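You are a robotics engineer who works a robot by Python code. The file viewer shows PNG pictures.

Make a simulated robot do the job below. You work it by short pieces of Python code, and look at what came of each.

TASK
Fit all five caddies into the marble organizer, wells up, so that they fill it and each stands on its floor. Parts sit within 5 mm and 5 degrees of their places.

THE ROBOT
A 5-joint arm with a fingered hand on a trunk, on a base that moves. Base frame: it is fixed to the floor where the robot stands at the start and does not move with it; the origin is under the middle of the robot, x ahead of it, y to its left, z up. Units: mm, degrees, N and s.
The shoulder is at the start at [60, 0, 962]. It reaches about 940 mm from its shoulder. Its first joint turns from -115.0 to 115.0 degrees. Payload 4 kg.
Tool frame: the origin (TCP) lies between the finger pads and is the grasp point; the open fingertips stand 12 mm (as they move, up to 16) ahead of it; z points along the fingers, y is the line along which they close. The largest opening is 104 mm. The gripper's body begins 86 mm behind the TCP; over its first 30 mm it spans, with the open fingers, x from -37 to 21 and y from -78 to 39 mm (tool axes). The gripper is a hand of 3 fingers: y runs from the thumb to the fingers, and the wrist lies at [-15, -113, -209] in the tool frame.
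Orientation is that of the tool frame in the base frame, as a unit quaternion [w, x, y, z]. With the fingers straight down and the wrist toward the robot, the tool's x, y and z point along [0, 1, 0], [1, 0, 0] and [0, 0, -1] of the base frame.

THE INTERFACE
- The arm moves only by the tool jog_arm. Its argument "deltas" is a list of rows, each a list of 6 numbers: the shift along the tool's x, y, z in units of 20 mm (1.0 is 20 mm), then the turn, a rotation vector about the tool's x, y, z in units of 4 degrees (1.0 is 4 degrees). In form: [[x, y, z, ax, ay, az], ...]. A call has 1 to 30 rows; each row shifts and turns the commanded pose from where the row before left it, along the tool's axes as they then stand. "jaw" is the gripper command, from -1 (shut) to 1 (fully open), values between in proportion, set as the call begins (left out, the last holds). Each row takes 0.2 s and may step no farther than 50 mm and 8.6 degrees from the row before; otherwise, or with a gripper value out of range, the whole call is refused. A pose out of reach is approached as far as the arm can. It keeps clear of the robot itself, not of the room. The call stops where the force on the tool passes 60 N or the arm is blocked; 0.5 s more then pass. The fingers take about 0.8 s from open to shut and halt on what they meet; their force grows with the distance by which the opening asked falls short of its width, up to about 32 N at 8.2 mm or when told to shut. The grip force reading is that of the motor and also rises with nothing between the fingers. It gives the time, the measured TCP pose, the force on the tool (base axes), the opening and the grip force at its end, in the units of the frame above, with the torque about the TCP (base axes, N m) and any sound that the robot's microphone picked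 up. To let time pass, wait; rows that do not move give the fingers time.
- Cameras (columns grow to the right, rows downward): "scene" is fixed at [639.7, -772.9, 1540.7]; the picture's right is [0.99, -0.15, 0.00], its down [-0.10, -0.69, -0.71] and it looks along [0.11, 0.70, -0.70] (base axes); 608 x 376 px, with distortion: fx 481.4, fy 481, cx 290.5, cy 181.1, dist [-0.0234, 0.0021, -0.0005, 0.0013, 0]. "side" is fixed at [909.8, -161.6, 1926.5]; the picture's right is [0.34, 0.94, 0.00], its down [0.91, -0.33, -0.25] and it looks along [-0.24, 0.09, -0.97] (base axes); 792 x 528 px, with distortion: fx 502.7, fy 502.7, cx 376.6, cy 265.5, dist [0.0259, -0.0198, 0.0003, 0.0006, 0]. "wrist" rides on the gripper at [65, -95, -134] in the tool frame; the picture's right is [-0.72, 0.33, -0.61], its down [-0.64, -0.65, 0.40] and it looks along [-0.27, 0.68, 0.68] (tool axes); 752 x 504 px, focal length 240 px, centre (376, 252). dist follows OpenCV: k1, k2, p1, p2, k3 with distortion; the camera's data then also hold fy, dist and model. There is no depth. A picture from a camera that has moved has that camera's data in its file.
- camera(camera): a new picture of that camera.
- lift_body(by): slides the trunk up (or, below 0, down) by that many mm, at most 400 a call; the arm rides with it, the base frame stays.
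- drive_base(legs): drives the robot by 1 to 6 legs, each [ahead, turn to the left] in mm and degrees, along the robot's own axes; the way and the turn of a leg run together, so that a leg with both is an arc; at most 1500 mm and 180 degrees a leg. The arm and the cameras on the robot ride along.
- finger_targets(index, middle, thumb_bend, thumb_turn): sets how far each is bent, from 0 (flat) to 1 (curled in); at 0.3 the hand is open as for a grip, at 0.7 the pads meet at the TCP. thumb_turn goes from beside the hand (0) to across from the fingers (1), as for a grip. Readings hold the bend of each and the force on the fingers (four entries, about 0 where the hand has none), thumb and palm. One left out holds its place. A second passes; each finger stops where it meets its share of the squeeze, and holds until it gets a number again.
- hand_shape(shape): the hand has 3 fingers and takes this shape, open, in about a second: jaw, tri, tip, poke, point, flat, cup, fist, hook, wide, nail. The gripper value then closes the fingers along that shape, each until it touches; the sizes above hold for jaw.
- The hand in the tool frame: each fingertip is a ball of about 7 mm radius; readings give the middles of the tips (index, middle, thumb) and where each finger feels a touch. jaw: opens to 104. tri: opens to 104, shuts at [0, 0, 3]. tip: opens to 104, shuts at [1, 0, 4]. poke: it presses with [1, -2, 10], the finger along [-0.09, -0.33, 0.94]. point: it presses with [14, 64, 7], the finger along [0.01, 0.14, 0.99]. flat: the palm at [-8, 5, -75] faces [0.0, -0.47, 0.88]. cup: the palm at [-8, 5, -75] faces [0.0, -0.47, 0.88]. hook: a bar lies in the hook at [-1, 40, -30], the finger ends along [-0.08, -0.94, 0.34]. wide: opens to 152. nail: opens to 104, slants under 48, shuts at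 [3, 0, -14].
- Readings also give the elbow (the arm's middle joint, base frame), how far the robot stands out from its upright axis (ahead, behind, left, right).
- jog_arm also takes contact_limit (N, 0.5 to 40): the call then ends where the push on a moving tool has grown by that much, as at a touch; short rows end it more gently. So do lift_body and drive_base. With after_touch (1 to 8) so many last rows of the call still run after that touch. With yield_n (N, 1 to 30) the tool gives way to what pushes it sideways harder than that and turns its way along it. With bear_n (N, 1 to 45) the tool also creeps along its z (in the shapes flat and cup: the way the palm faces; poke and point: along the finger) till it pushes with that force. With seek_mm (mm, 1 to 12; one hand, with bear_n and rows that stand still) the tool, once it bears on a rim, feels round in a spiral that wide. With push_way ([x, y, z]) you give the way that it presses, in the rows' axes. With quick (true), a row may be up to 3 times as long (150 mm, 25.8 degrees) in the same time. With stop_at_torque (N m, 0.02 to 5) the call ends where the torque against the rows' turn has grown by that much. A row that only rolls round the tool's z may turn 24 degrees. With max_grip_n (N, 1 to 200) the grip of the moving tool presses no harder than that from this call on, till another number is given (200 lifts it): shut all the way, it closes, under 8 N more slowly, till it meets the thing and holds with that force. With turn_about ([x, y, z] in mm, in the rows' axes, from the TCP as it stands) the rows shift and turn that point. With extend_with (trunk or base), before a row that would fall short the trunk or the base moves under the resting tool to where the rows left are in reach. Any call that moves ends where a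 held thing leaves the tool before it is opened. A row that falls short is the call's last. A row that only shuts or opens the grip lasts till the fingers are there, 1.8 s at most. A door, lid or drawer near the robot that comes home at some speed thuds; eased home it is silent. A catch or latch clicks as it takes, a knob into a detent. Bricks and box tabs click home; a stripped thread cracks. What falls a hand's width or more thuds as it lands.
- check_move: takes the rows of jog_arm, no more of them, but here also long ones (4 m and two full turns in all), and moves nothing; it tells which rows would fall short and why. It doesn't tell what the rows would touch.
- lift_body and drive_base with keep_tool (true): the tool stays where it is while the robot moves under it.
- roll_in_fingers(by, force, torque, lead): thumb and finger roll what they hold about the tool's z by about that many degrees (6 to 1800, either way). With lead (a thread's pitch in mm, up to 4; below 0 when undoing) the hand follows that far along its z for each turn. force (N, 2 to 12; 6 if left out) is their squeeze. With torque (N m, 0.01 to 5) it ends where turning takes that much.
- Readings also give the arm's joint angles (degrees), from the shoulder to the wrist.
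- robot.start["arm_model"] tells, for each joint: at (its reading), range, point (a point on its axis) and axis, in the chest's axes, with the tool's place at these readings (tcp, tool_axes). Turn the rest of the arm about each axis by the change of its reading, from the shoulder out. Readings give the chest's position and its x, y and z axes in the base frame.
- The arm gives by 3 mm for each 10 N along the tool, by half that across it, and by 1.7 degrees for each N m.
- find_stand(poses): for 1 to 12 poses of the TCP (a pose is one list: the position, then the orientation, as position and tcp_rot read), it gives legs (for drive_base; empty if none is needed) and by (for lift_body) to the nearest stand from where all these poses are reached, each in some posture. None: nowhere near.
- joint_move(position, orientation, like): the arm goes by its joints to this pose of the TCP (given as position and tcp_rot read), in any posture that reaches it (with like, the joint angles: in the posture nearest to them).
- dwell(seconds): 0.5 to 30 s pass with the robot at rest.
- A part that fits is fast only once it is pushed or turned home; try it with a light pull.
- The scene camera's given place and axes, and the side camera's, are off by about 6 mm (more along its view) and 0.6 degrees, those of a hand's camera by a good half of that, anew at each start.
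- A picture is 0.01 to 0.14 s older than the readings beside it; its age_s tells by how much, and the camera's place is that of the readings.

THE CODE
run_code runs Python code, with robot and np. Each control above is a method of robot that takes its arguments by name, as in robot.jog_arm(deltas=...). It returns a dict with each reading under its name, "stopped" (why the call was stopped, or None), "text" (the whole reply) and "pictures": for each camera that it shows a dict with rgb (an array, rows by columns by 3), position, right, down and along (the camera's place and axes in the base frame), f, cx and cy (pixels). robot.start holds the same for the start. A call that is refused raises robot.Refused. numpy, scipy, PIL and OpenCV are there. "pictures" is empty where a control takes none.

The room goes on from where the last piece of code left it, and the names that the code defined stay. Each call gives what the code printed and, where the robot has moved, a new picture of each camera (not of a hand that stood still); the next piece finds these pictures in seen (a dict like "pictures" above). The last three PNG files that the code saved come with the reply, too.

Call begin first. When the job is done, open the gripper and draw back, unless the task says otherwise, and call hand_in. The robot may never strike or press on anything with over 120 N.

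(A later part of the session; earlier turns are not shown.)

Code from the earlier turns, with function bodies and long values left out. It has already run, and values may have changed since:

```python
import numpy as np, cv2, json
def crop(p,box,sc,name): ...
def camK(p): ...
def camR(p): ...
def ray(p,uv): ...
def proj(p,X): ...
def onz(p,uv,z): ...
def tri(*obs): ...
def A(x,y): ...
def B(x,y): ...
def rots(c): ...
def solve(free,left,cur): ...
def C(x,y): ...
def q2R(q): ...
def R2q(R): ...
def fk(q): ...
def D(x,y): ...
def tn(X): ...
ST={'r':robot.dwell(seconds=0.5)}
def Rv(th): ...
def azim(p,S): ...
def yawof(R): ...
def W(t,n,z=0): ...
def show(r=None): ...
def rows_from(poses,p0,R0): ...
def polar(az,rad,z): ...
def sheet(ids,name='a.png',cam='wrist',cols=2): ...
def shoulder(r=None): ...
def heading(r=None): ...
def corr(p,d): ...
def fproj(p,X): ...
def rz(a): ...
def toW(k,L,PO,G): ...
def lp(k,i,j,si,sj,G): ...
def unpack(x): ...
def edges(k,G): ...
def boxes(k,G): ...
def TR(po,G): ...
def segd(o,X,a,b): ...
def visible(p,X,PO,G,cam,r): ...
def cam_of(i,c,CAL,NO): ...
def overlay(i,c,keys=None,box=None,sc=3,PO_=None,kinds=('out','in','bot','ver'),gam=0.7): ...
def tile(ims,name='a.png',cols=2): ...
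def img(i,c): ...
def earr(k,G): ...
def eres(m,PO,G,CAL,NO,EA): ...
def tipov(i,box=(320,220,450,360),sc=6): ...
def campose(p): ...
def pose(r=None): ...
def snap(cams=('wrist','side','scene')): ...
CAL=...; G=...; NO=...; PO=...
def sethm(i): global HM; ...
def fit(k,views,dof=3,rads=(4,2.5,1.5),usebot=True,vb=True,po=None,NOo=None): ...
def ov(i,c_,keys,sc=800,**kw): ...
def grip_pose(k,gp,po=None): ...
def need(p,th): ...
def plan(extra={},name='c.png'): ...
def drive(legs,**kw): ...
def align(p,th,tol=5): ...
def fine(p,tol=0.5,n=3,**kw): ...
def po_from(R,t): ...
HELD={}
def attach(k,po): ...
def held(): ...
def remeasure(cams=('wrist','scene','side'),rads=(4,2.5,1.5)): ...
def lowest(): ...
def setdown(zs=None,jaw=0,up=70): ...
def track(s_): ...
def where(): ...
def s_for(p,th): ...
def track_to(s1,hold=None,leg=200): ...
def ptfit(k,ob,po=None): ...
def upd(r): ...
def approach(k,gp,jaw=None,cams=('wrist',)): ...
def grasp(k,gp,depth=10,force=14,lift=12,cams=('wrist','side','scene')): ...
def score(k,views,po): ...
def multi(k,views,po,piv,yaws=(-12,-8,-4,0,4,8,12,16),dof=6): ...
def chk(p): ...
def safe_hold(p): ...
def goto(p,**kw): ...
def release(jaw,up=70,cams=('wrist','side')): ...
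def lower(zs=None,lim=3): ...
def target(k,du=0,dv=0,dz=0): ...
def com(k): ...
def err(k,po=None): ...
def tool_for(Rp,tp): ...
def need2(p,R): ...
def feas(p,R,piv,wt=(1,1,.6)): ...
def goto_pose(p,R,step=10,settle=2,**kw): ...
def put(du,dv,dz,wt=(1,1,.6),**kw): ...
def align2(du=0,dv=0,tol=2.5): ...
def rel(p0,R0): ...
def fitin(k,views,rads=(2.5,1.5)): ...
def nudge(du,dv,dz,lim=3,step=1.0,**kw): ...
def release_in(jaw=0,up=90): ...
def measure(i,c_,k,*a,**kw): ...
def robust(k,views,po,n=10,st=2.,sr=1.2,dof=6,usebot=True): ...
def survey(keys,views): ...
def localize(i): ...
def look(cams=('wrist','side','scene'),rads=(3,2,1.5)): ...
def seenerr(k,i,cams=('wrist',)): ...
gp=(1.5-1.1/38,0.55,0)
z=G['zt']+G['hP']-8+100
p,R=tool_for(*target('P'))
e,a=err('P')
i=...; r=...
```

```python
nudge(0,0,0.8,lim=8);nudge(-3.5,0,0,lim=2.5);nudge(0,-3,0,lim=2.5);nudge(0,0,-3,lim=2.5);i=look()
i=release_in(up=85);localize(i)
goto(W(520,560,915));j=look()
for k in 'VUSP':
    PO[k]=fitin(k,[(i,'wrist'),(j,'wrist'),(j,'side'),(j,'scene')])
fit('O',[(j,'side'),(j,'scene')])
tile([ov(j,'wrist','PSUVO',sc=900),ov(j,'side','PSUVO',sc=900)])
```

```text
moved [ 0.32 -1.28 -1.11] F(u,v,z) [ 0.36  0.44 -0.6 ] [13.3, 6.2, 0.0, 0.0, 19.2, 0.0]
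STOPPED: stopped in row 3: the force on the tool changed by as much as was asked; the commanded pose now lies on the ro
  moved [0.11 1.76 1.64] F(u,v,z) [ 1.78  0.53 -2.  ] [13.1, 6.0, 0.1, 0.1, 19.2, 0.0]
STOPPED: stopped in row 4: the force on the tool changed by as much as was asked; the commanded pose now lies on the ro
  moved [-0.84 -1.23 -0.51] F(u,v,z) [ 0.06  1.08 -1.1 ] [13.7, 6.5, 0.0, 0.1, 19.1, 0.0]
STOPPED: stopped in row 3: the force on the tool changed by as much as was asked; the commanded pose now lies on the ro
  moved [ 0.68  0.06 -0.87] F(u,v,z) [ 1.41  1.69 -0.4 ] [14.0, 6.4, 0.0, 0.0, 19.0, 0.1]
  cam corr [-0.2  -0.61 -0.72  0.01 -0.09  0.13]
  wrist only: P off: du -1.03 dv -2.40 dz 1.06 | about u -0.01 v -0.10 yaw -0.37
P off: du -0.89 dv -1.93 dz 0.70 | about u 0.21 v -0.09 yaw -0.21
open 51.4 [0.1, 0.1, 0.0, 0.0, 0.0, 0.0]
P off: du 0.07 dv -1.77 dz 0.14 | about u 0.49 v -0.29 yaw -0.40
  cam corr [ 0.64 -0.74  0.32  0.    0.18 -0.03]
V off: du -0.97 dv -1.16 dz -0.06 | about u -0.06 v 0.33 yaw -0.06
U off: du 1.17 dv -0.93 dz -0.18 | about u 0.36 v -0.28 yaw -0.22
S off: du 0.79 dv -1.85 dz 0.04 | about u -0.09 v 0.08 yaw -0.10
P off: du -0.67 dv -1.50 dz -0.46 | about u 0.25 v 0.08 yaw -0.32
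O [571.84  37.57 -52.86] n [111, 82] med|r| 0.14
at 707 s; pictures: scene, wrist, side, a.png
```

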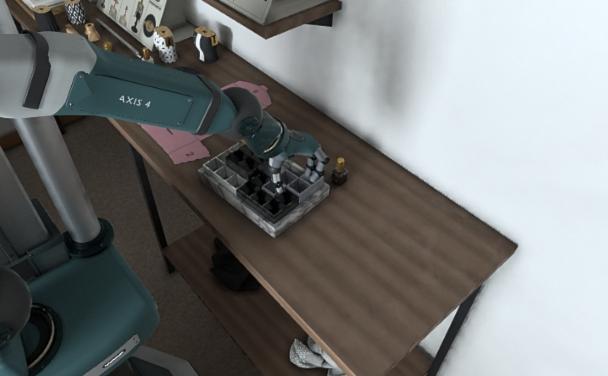

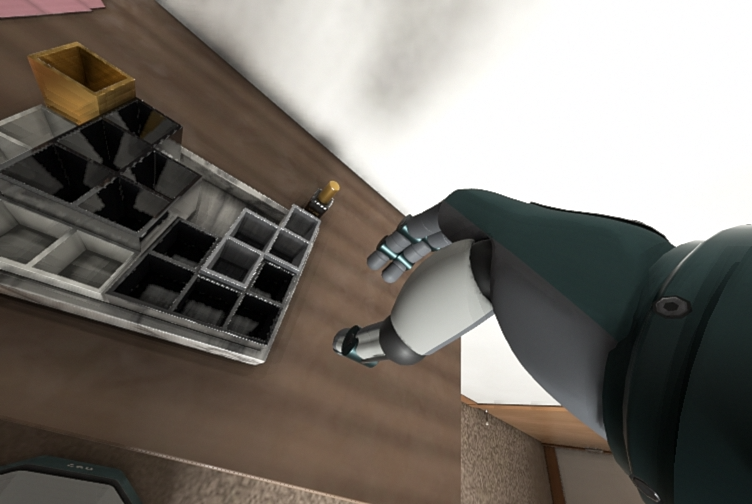

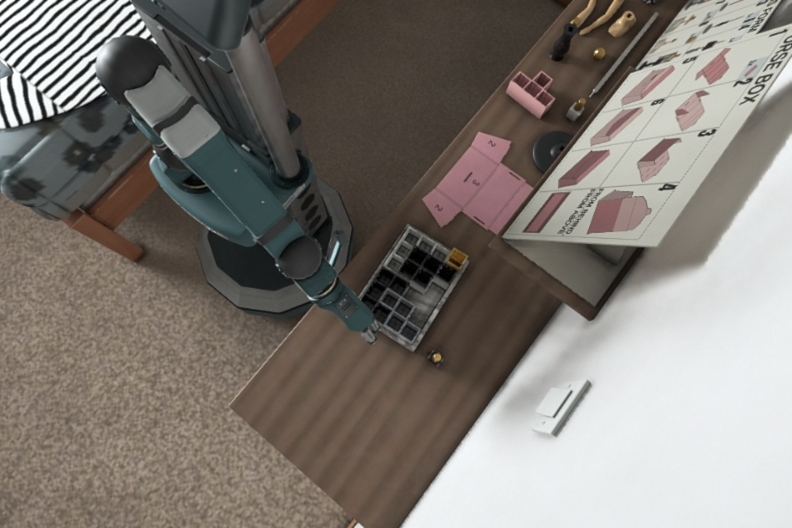

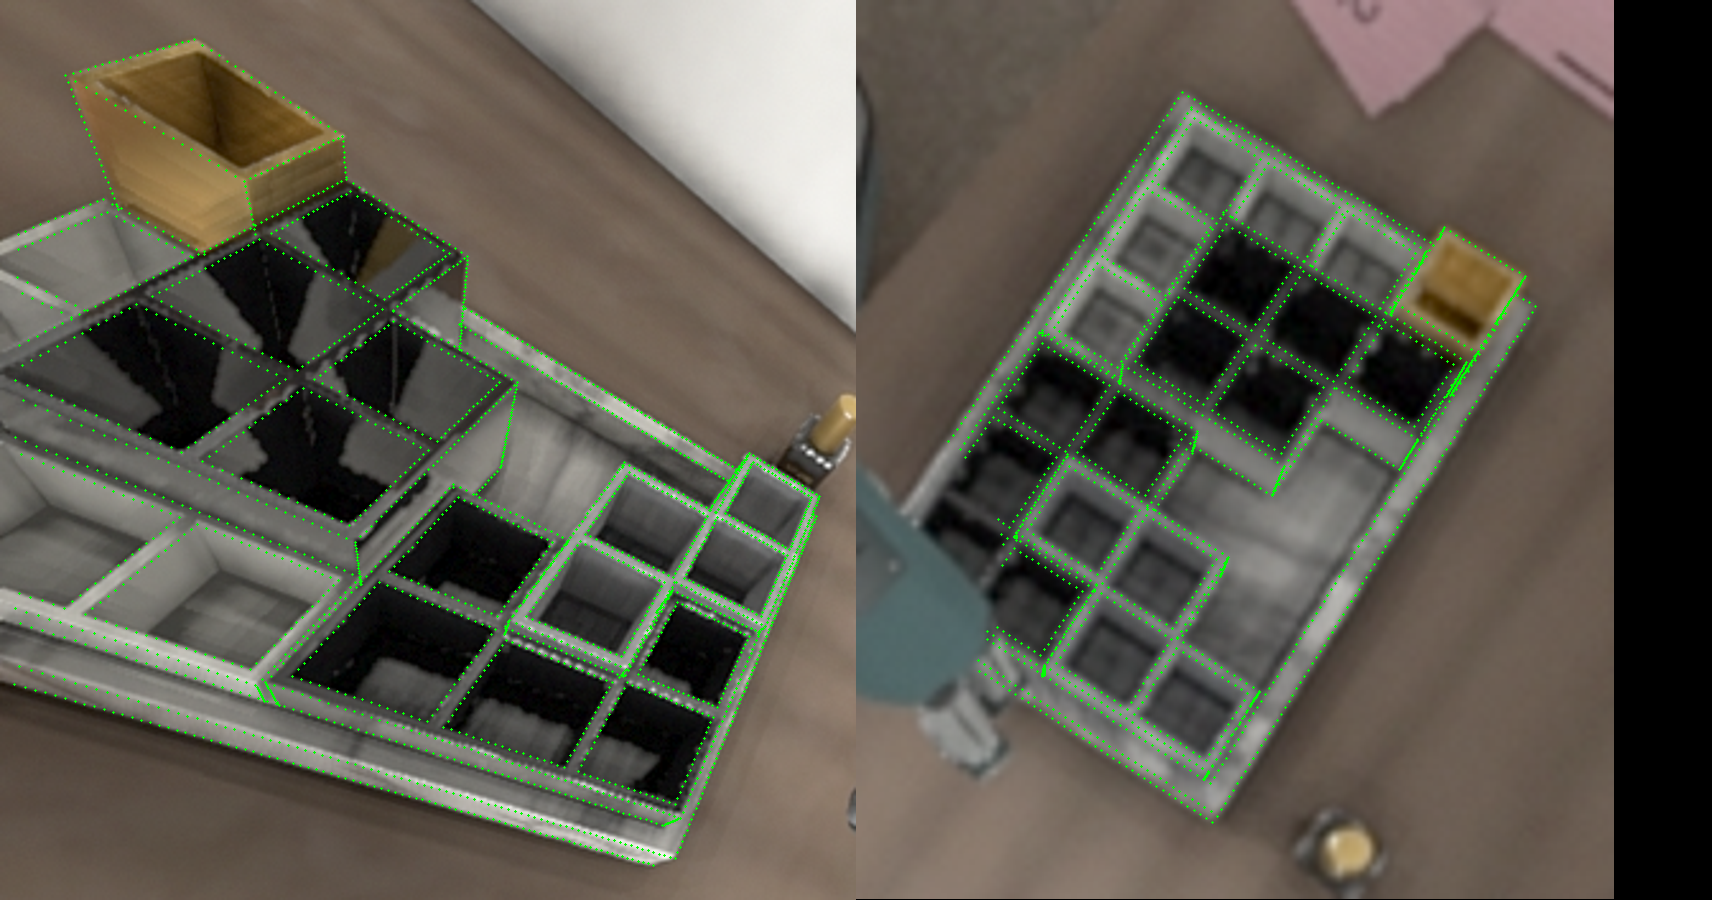

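```python
PO['O']=[571.5,38.1,-52.9]
for k,(a,b) in dict(V=(-1,-1.1),U=(1.1,-1),S=(0.9,-1.8),P=(-0.7,-1.6)).items(): PO[k]=po_from(*target(k,a,b,0))
for nm,a,b in [('leg top',C(603,118),(192,68)),('bottle top',C(648,405),(336,170))]:
    X,e_=tri((cam_of(1,'side',CAL,NO),a),(cam_of(6,'wrist',CAL,NO),b));print(nm,X,tn(X),e_)
gp=(1.5,2.5-1.1/38,90);p,th=grip_pose('T',gp);s1=s_for(p,th)
goto(W(tn(shoulder())[0]+20,480,930))
if track_to(s1,leg=260):
    show();goto(W(-170,520,920));j=snap();PO['T']=fit('T',[(j,'wrist')],rads=(6,4,2.5,1.5))
    tile([overlay(j,'wrist','T',box=(100,50,560,450),sc=2),ov(j,'side','T')])
```

```text
leg top [241.58 587.99 855.81] [-374.66  513.54] [1.2, 1.2]
bottle top [418.15 548.57 821.97] [-248.67  643.38] [0.4, 0.4]
track s -1096 radius 522 q1 -85 err 0.1
at [-1099.3    -2.1     0.1]
p [292.91 436.43 928.5 ] tn [-218.64  477.98] yaw 26.76 tilt [-0.11, 0.26] F [0.5, 0.1, -0.4] w 51.4 0.1 | base tn [-299.58   40.91] h -58.3 q [-85.0, -5.3, 0.0, 129.1, 0.0, 18.9, -0.2] cz 962.3
T [265.17 480.03 -63.74] n [150] med|r| 0.10
at 716 s; pictures: scene, wrist, side, a.png
```

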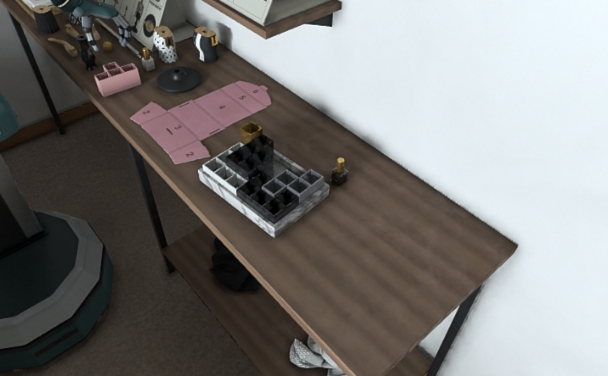

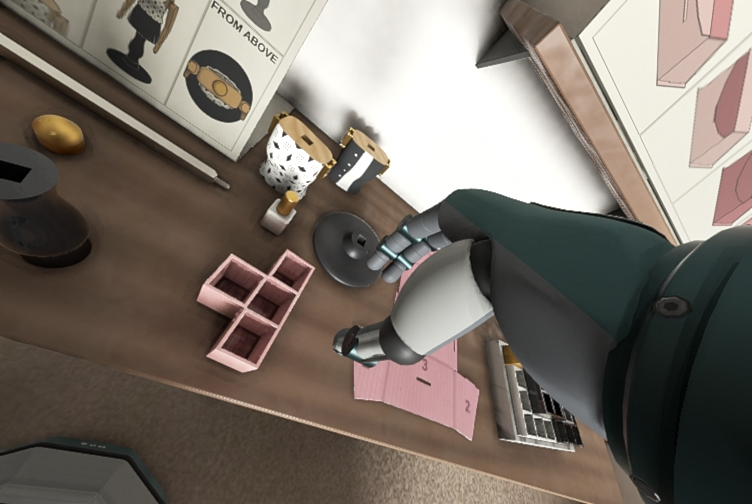

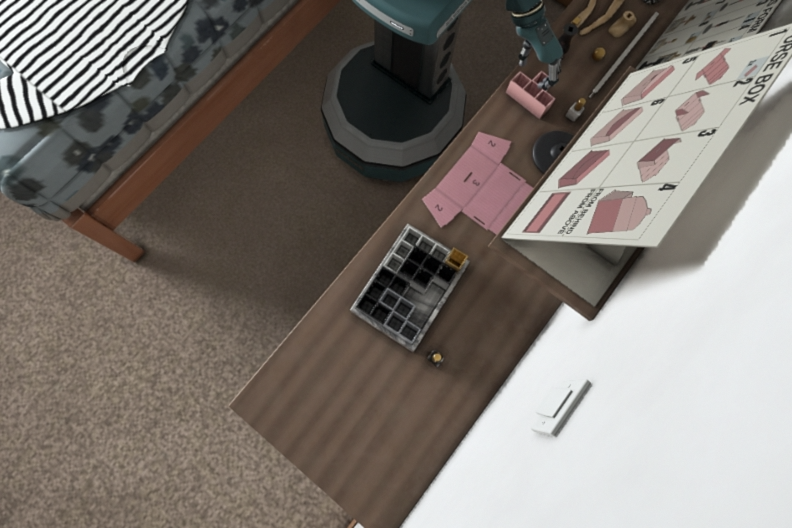

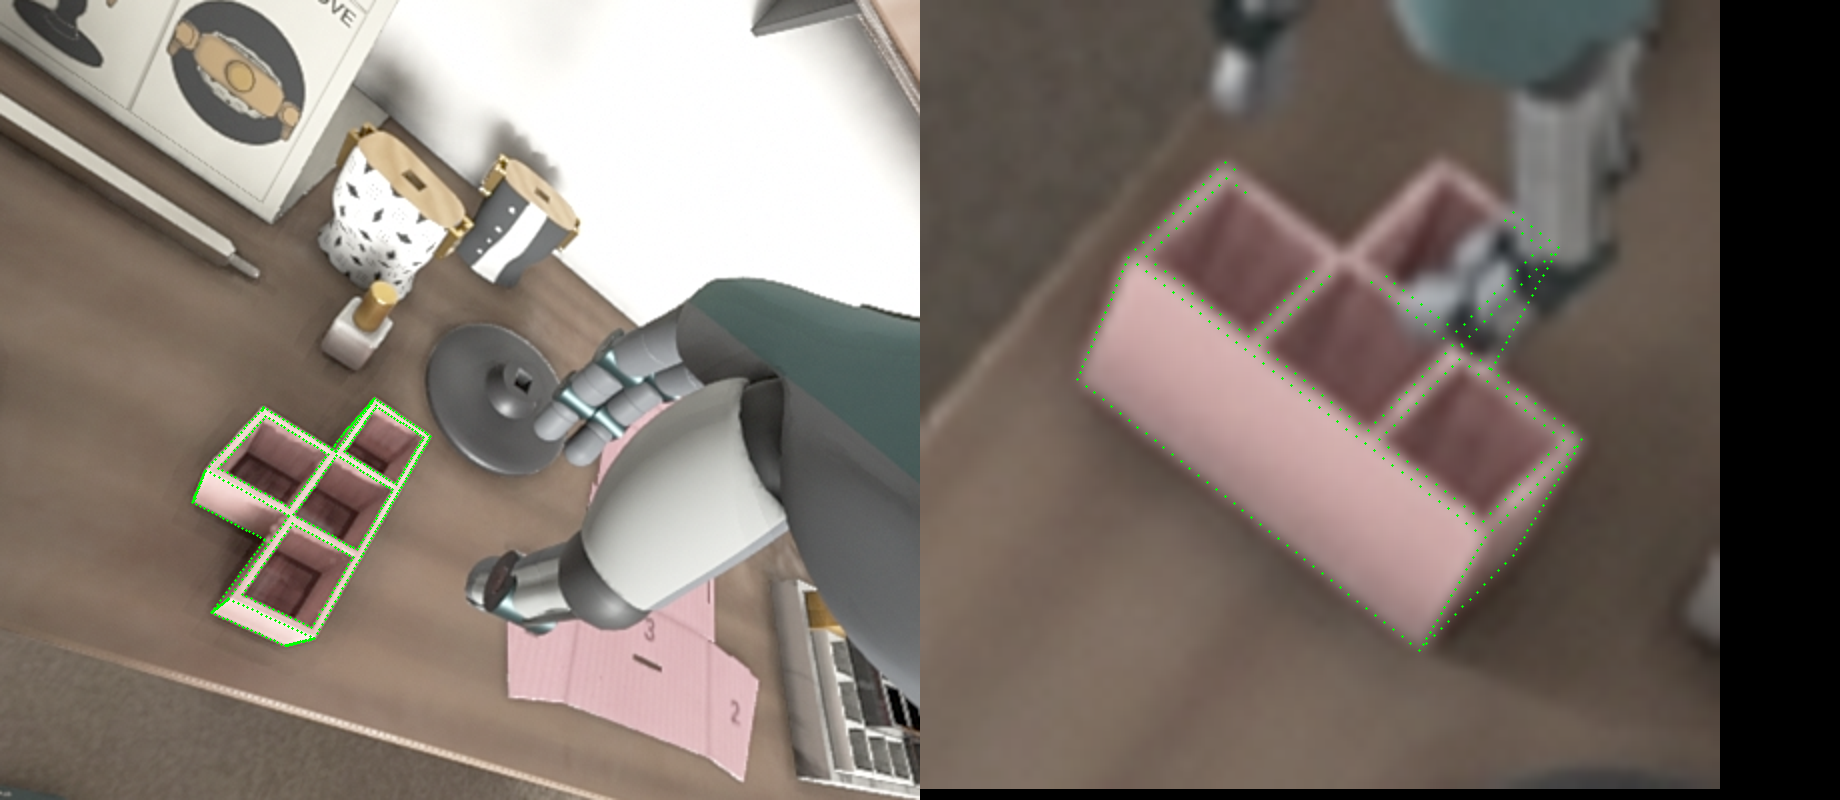

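```python
gp=(1.46,2.5-1.1/38,90)
j=approach('T',gp);q=fit('T',[(j,'wrist')],vb=False);sc0=score('T',[(j,'wrist')],q);print('score',sc0);im0=ov(j,'wrist','T')
if np.abs(np.array(q)-PO['T']).max()<2 and sc0>40:
    i=grasp('T',gp,depth=9,force=18,cams=('wrist','side'))
    tile([im0,ov(i,'wrist','T')])
else: tile([im0])
```

```text
align rest [ -0.1 523.2]
T [263.78 479.46 -63.69] n [156] med|r| 0.10
p [373.62 472.78 834.57] tn [-207.38  565.77] yaw 26.30 tilt [-0.19, 0.19] F [-0.03, 0.19, -0.06] w 51.4 0.1 | base tn [-299.36   40.89] h -58.3 q [-84.5, 17.4, 0.0, 118.9, 0.0, 6.5, -0.2] cz 962.3
yaw wanted 26.310727281401796 stands out [286.0, 286.0, 588.0, 326.0]
T [264.89 481.49 -63.58] n [157] med|r| 0.18
score 87.25627717011216
at 721 s; pictures: scene, wrist, side, a.png
```

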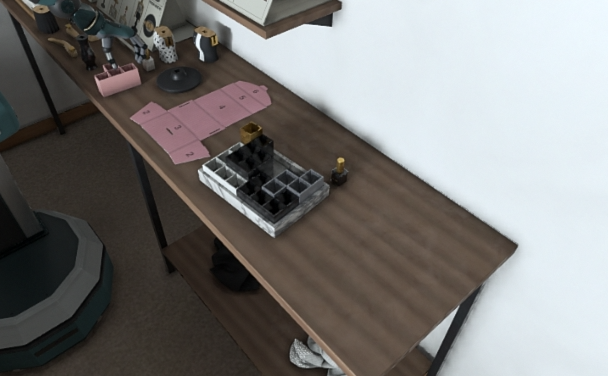

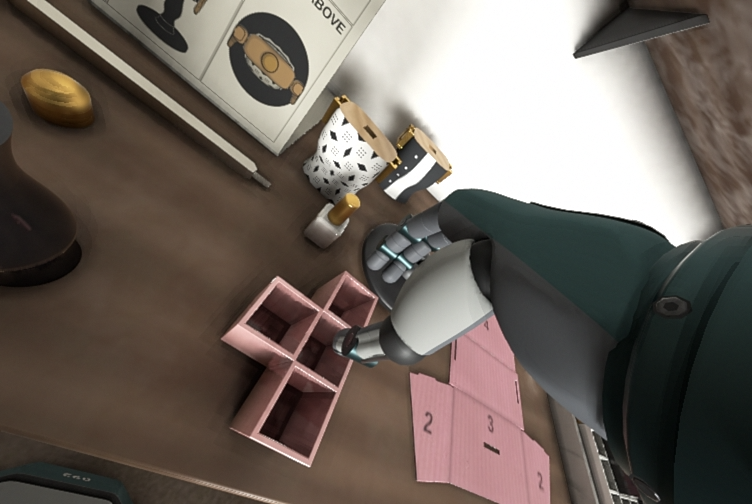

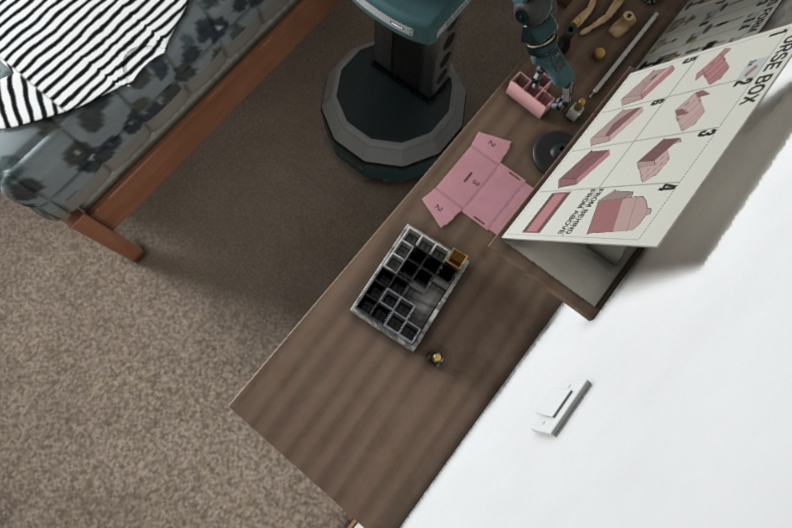

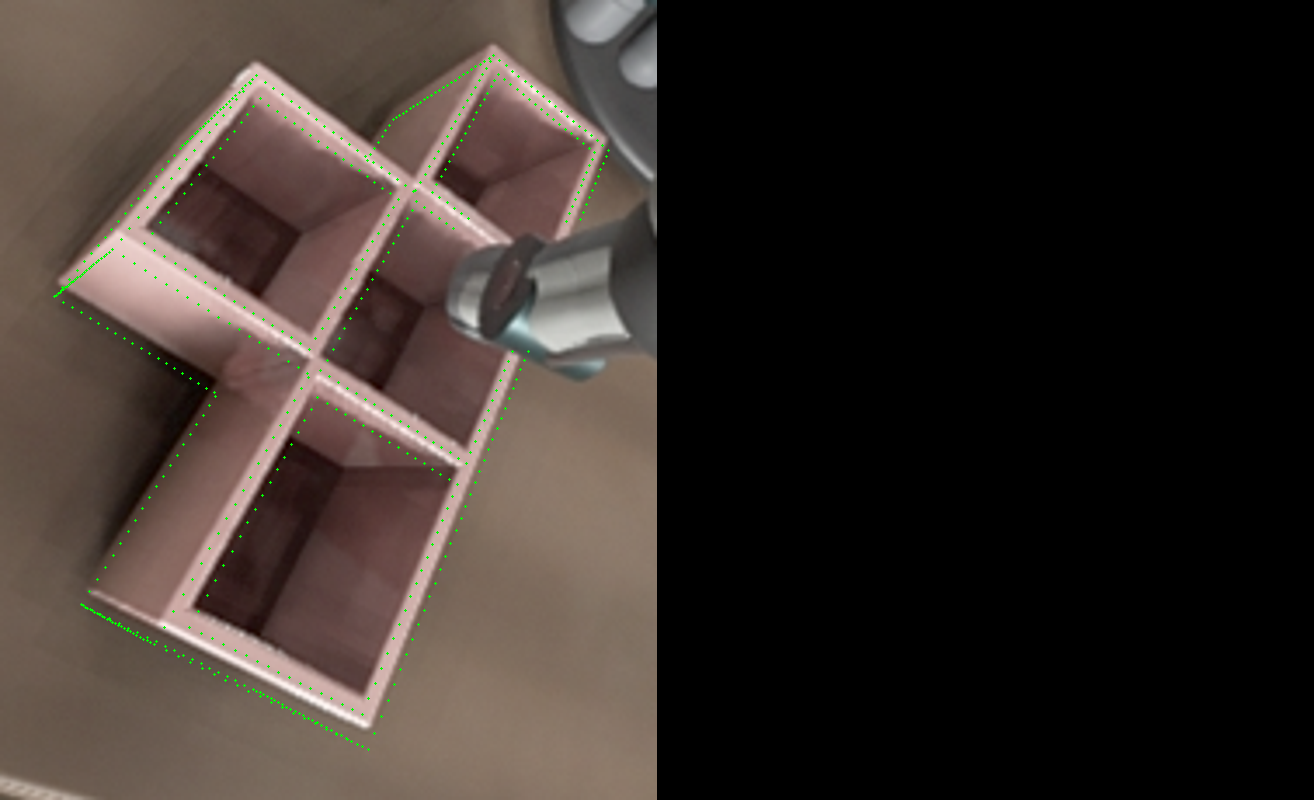

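```python
PO['T']=[264.8,480.3,-63.65]
i=grasp('T',gp,depth=9,force=18,cams=('wrist','side'))
tile([ov(i,'wrist','T'),ov(i,'side','T')])
```

```text
p [372.68 472.34 804.39] tn [-207.5   564.74] yaw 26.24 tilt [-0.06, -0.19] F [-0.01, -0.05, -0.02] w 32.3 18.4 | base tn [-299.36   40.89] h -58.3 q [-84.5, 21.0, 0.0, 119.7, 0.0, 2.5, -0.1] cz 962.3
[[7.1, 23.2, 3.7], [-11.0, 23.8, 4.6], [-0.6, -25.5, 3.2]] [11.1, 5.8, 0.0, 0.0, 16.9, 0.1] [[6.8, 19.3, 3.7], [-11.1, 18.7, 3.8], [-0.8, -20.4, 2.8]]
p [372.27 471.03 815.01] tn [-206.61  563.71] yaw 26.15 tilt [-0.08, -0.19] F [-0.05, 0.14, -0.9] w 32.1 18.3 | base tn [-299.36   40.89] h -58.3 q [-84.5, 19.5, 0.0, 119.7, 0.0, 4.0, -0.1] cz 962.3
[11.7, 5.7, 0.0, 0.0, 17.4, 0.0] [[7.0, 18.5, 3.9], [-11.4, 19.6, 4.2], [-0.5, -19.5, 3.6]]
T [262.5  479.24 -63.73  11.1   -0.25  -0.74] n [133, 33] med|r| 0.15
  change vs predicted [-1.9   0.1   0.    0.5  -0.25 -0.73]
at 728 s; pictures: scene, wrist, side, a.png
```

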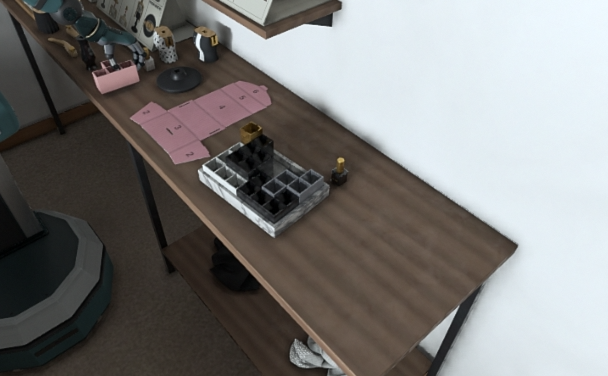

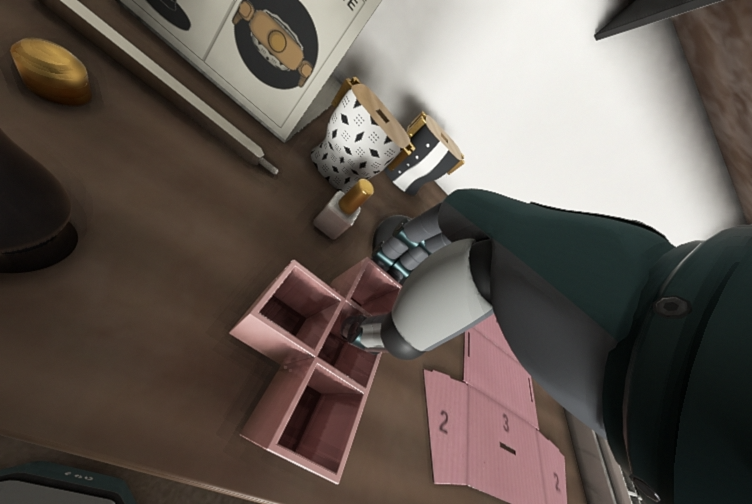

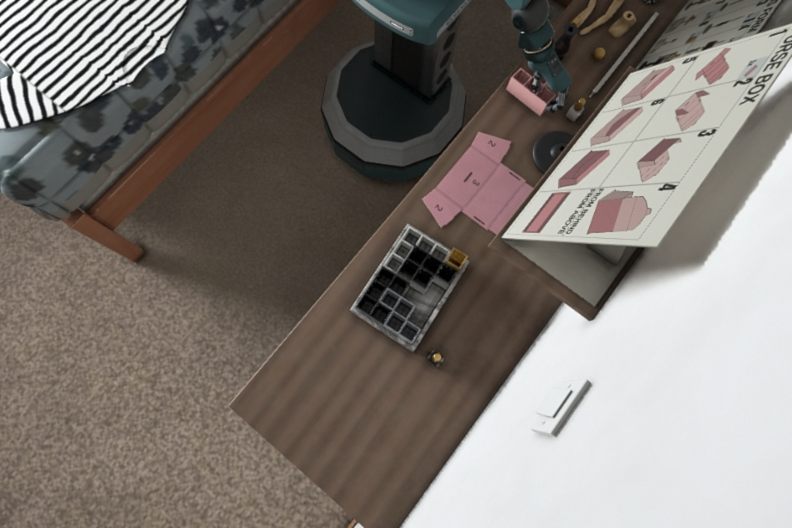

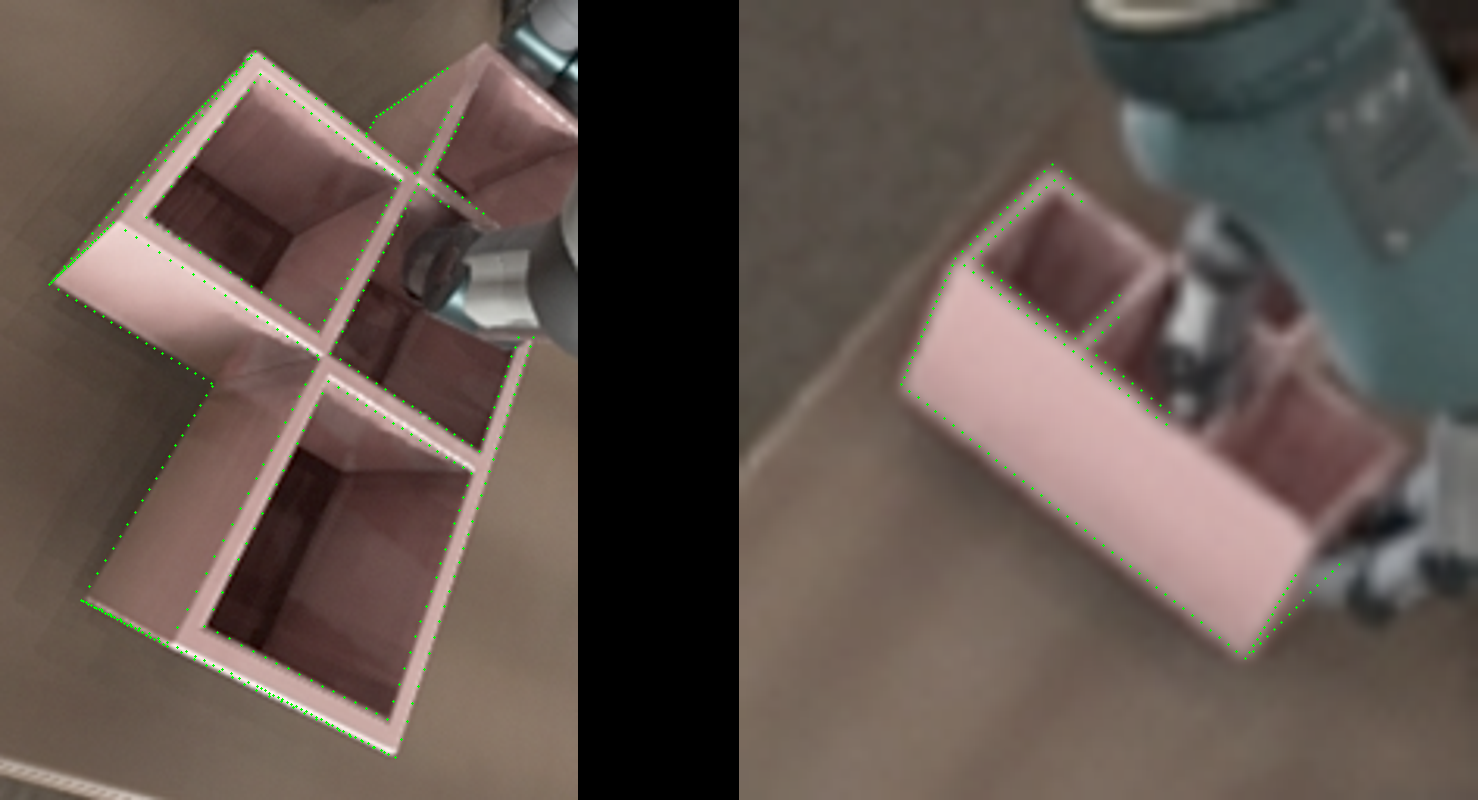

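```python
z=912;goto(pose()[0]*[1,1,0]+[0,0,z],step=15);goto(W(-195,560,z));print('lowest',lowest())
ok=track_to(-290,leg=280);show();i=remeasure(('wrist','side'))
if ok:
    h=W(630,600,885);goto(W(630,590,z));goto(h);s1=s_for(h,90.)
    track_to(s1,hold=h,leg=160);show();i=remeasure(('wrist','side'));tile([ov(i,'wrist','T'),ov(i,'side','T')])
```

```text
lowest 868.8887516748895
at [-289.8    0.1   -0.4]
p [ 802.02 -234.67  911.34] tn [619.65 560.66] yaw 24.42 tilt [0.02, 0.31] F [0.1, 0.9, 0.3] w 31.2 17.5 | base tn [513.22  47.11] h -58.8 q [-83.2, 9.0, 0.0, 115.5, 0.0, 18.2, 0.0] cz 961.9
T [ 694.12 -224.47  -65.59  103.44    1.4    -2.25] n [118, 6] med|r| 0.18
  change vs predicted [ 1.26 -1.53 -0.13 -3.25  1.14 -1.6 ]
track s 414 radius 654 q1 -96 err 0.1
at [411.9   0.4   0.4]
p [ 841.11 -222.03  884.63] tn [629.33 600.6 ] yaw 89.71 tilt [-0.08, 0.12] F [0.68, 0.31, -1.25] w 31.6 18.1 | base tn [1157.42  222.1 ] h -5.6 q [-95.3, 32.0, 0.0, 86.4, 0.0, 24.4, -0.1] cz 962.4
T [ 784.85 -315.58   -0.21   78.36    1.35   -0.84] n [107] med|r| 0.14
  change vs predicted [-1.97  0.35  0.09  1.41  0.14  1.51]
at 754 s; pictures: scene, wrist, side, a.png
```

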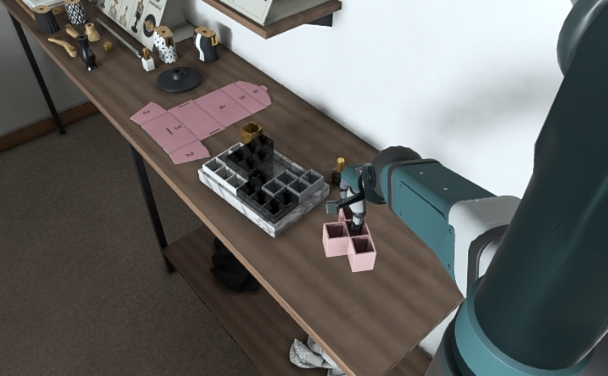

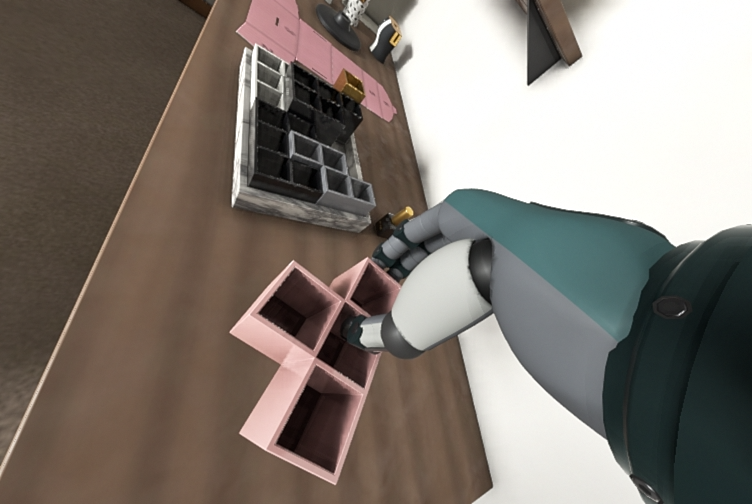

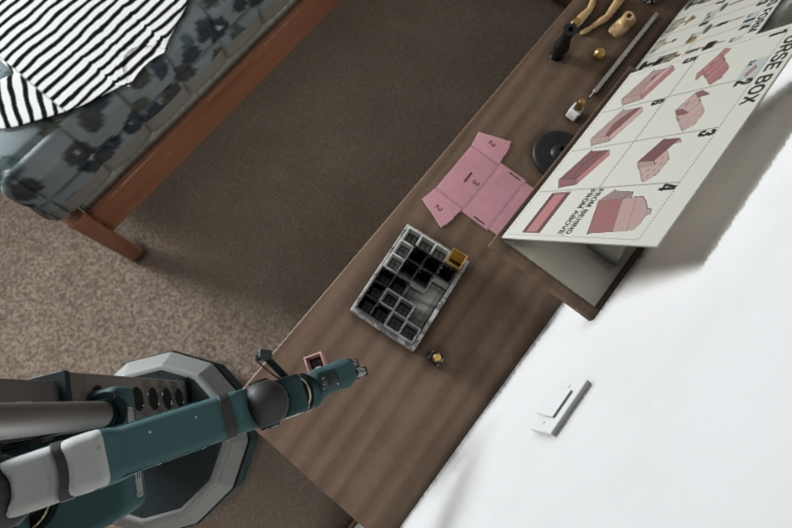

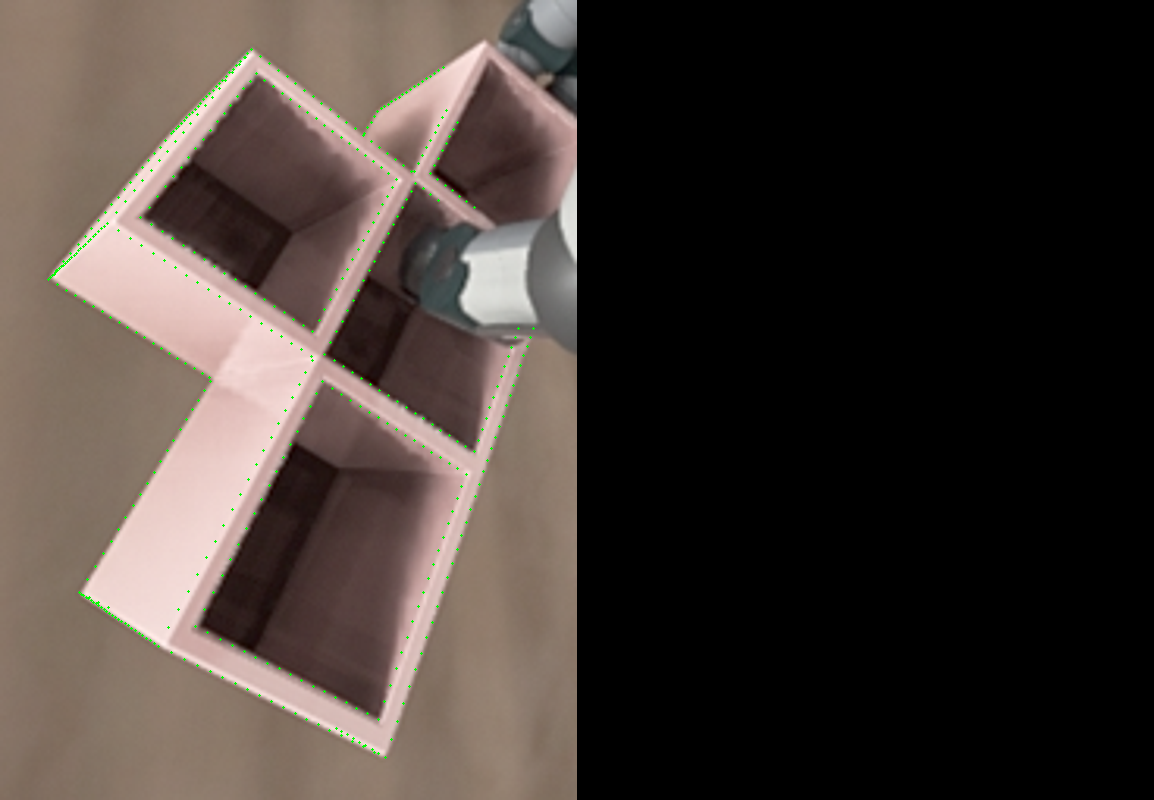

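```python
lower();i0=release(0,up=110,cams=('wrist','side'))
gp=(1.5-1.1/38,1.5,0);p,th=grip_pose('T',gp);s1=s_for(p,th)
if track_to(s1,hold=W(660,580,915),leg=220):
    i=approach('T',gp,cams=('wrist','side','scene'));tile([ov(i,'wrist','T'),ov(i,'scene','T')])
```

```text
STOPPED: stopped in row 9: the force on the tool changed by as much as was asked; the commanded pose now lies on the ro
p [ 840.6  -223.33  804.18] tn [630.17 599.48] yaw 89.68 tilt [-0.13, 0.05] F [0.4, 0.0, 0.0] w 32.2 17.9 | base tn [1157.42  222.1 ] h -5.7 q [-95.4, 38.5, 0.0, 90.0, 0.0, 14.6, -0.1] cz 962.4
lowest -1.4212543410354783
T [ 783.16 -316.87   -0.8     0.86    0.04   -0.26] n [115] med|r| 0.10
open 51.9 [0.0, 0.1, 0.0, 0.1, 0.0, 0.1]
T [ 783.01 -315.78   -1.29] n [168] med|r| 0.15
track s -526 radius 627 q1 -57 err 0.0
at [-530.1    0.     0.1]
align rest [  4.2 626.7]
T [ 782.89 -316.33   -1.27] n [125, 20, 86] med|r| 0.16
p [ 841.2  -260.9   835.53] tn [662.5  580.32] yaw -1.74 tilt [0.0, 0.11] F [0.05, 0.31, 0.24] w 51.9 0.0 | base tn [268.06  46.51] h -58.4 q [-56.7, 31.9, 0.0, 95.4, 0.0, 15.6, 0.1] cz 962.2
yaw wanted -1.2717342578727653 stands out [447.0, 286.0, 590.0, 326.0]
T [ 782.67 -316.13   -1.25] n [123] med|r| 0.15
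at 790 s; pictures: scene, wrist, side, a.png
```

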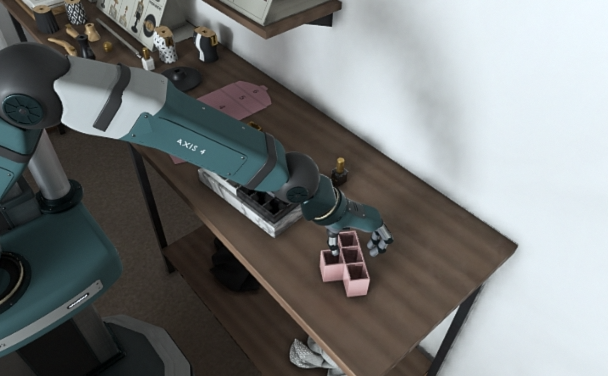

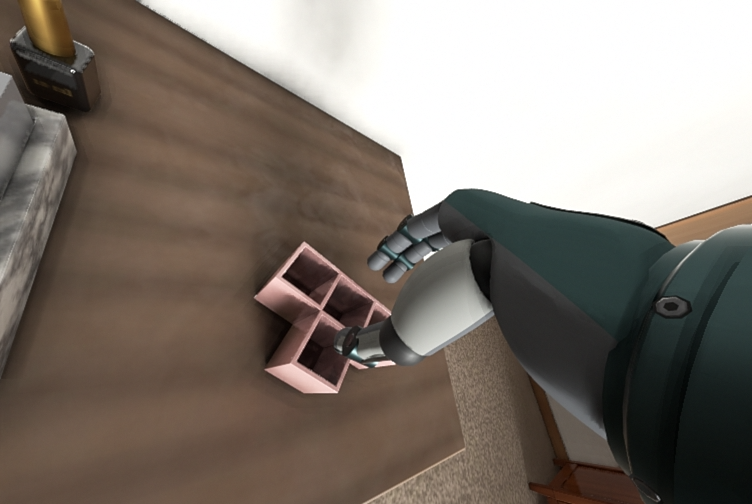

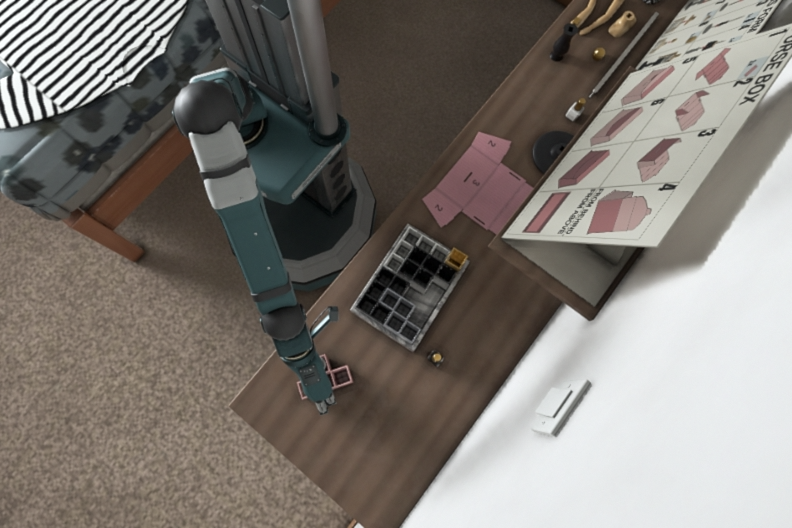

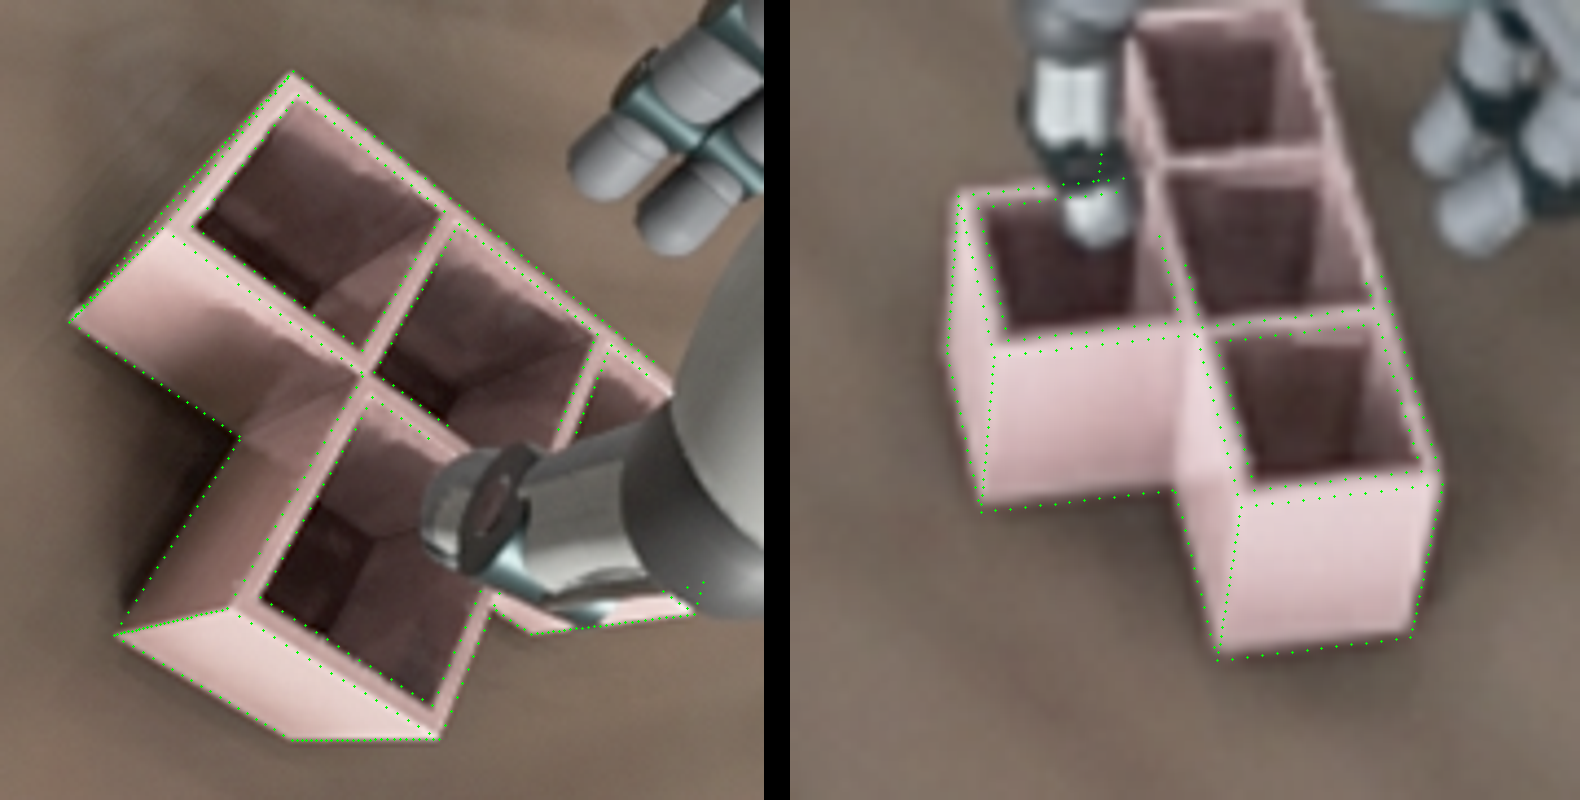

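```python
i=grasp('T',gp,depth=7,force=16)
assert HELD and ST['r']['grip_width']>28
z=G['zt']+G['hT']-7+95;goto(pose()[0]*[1,1,0]+[0,0,z],step=15)
p,R=tool_for(*target('T'));print(tn(p),need2(p,R))
goto(W(380,620,z),step=20);drive([[need2(p,R)*.9,0]]);goto(W(tn(p)[0],tn(p)[1],z),step=20);i=look()
align2(0,0);put(0,4,64,step=5,contact_limit=2.5);show();i=look();tile([ov(i,'wrist','TPSUVO',sc=900),ov(i,'scene','TPSUVO',sc=900)])
```

```text
p [ 837.82 -260.32  806.67] tn [660.24 577.75] yaw -1.52 tilt [-0.12, -0.07] F [0.06, -0.02, 0.11] w 32.0 15.6 | base tn [268.06  46.51] h -58.4 q [-56.8, 34.4, 0.0, 96.6, 0.0, 12.1, -0.1] cz 962.2
[[6.0, 22.7, 3.5], [-11.7, 22.9, 3.3], [0.4, -26.3, 2.8]] [10.5, 4.8, 0.0, 0.1, 15.4, 0.1] [[6.1, 18.0, 3.9], [-10.7, 18.2, 3.6], [0.2, -20.9, 2.4]]
p [ 838.83 -260.14  817.7 ] tn [660.61 578.71] yaw -1.49 tilt [-0.11, -0.16] F [-0.1, 0.07, -1.11] w 32.0 16.4 | base tn [268.06  46.51] h -58.4 q [-56.8, 33.3, 0.0, 96.2, 0.0, 13.6, -0.1] cz 962.2
[10.5, 4.7, 0.1, 0.0, 15.3, 0.1] [[6.0, 18.6, 3.2], [-11.4, 18.2, 3.6], [-0.1, -21.3, 3.0]]
T [ 781.14 -316.51   -0.65   11.83   -0.2    -0.43] n [102, 18, 45] med|r| 0.12
  change vs predicted [-2.71 -0.35  0.59  0.73 -0.21 -0.52]
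[386.18 652.58] 122.66600819209994
  cam corr [ 0.67  0.24 -0.    0.01 -0.    0.01]
  wrist only: T off: du 0.98 dv 1.60 dz 83.72 | about u 0.88 v -0.35 yaw -1.69
T off: du 0.82 dv 1.60 dz 83.46 | about u 0.83 v -0.12 yaw -1.71
align rest -0.1
p [760.92  15.59 883.84] tn [384.88 656.59] yaw 36.91 tilt [-0.04, -0.46] F [0.4, -0.1, -1.3] w 31.9 15.6 | base tn [401.69  46.84] h -58.3 q [-95.3, 26.3, 0.0, 95.6, 0.0, 21.6, -0.1] cz 962.2
  cam corr [ 0.35 -0.   -0.   -0.01 -0.    0.09]
  wrist only: T off: du -0.17 dv 4.62 dz 65.57 | about u 0.27 v -0.75 yaw 0.06
T off: du -0.21 dv 4.62 dz 65.54 | about u 0.30 v -0.71 yaw 0.06
at 808 s; pictures: scene, wrist, side, a.png
```

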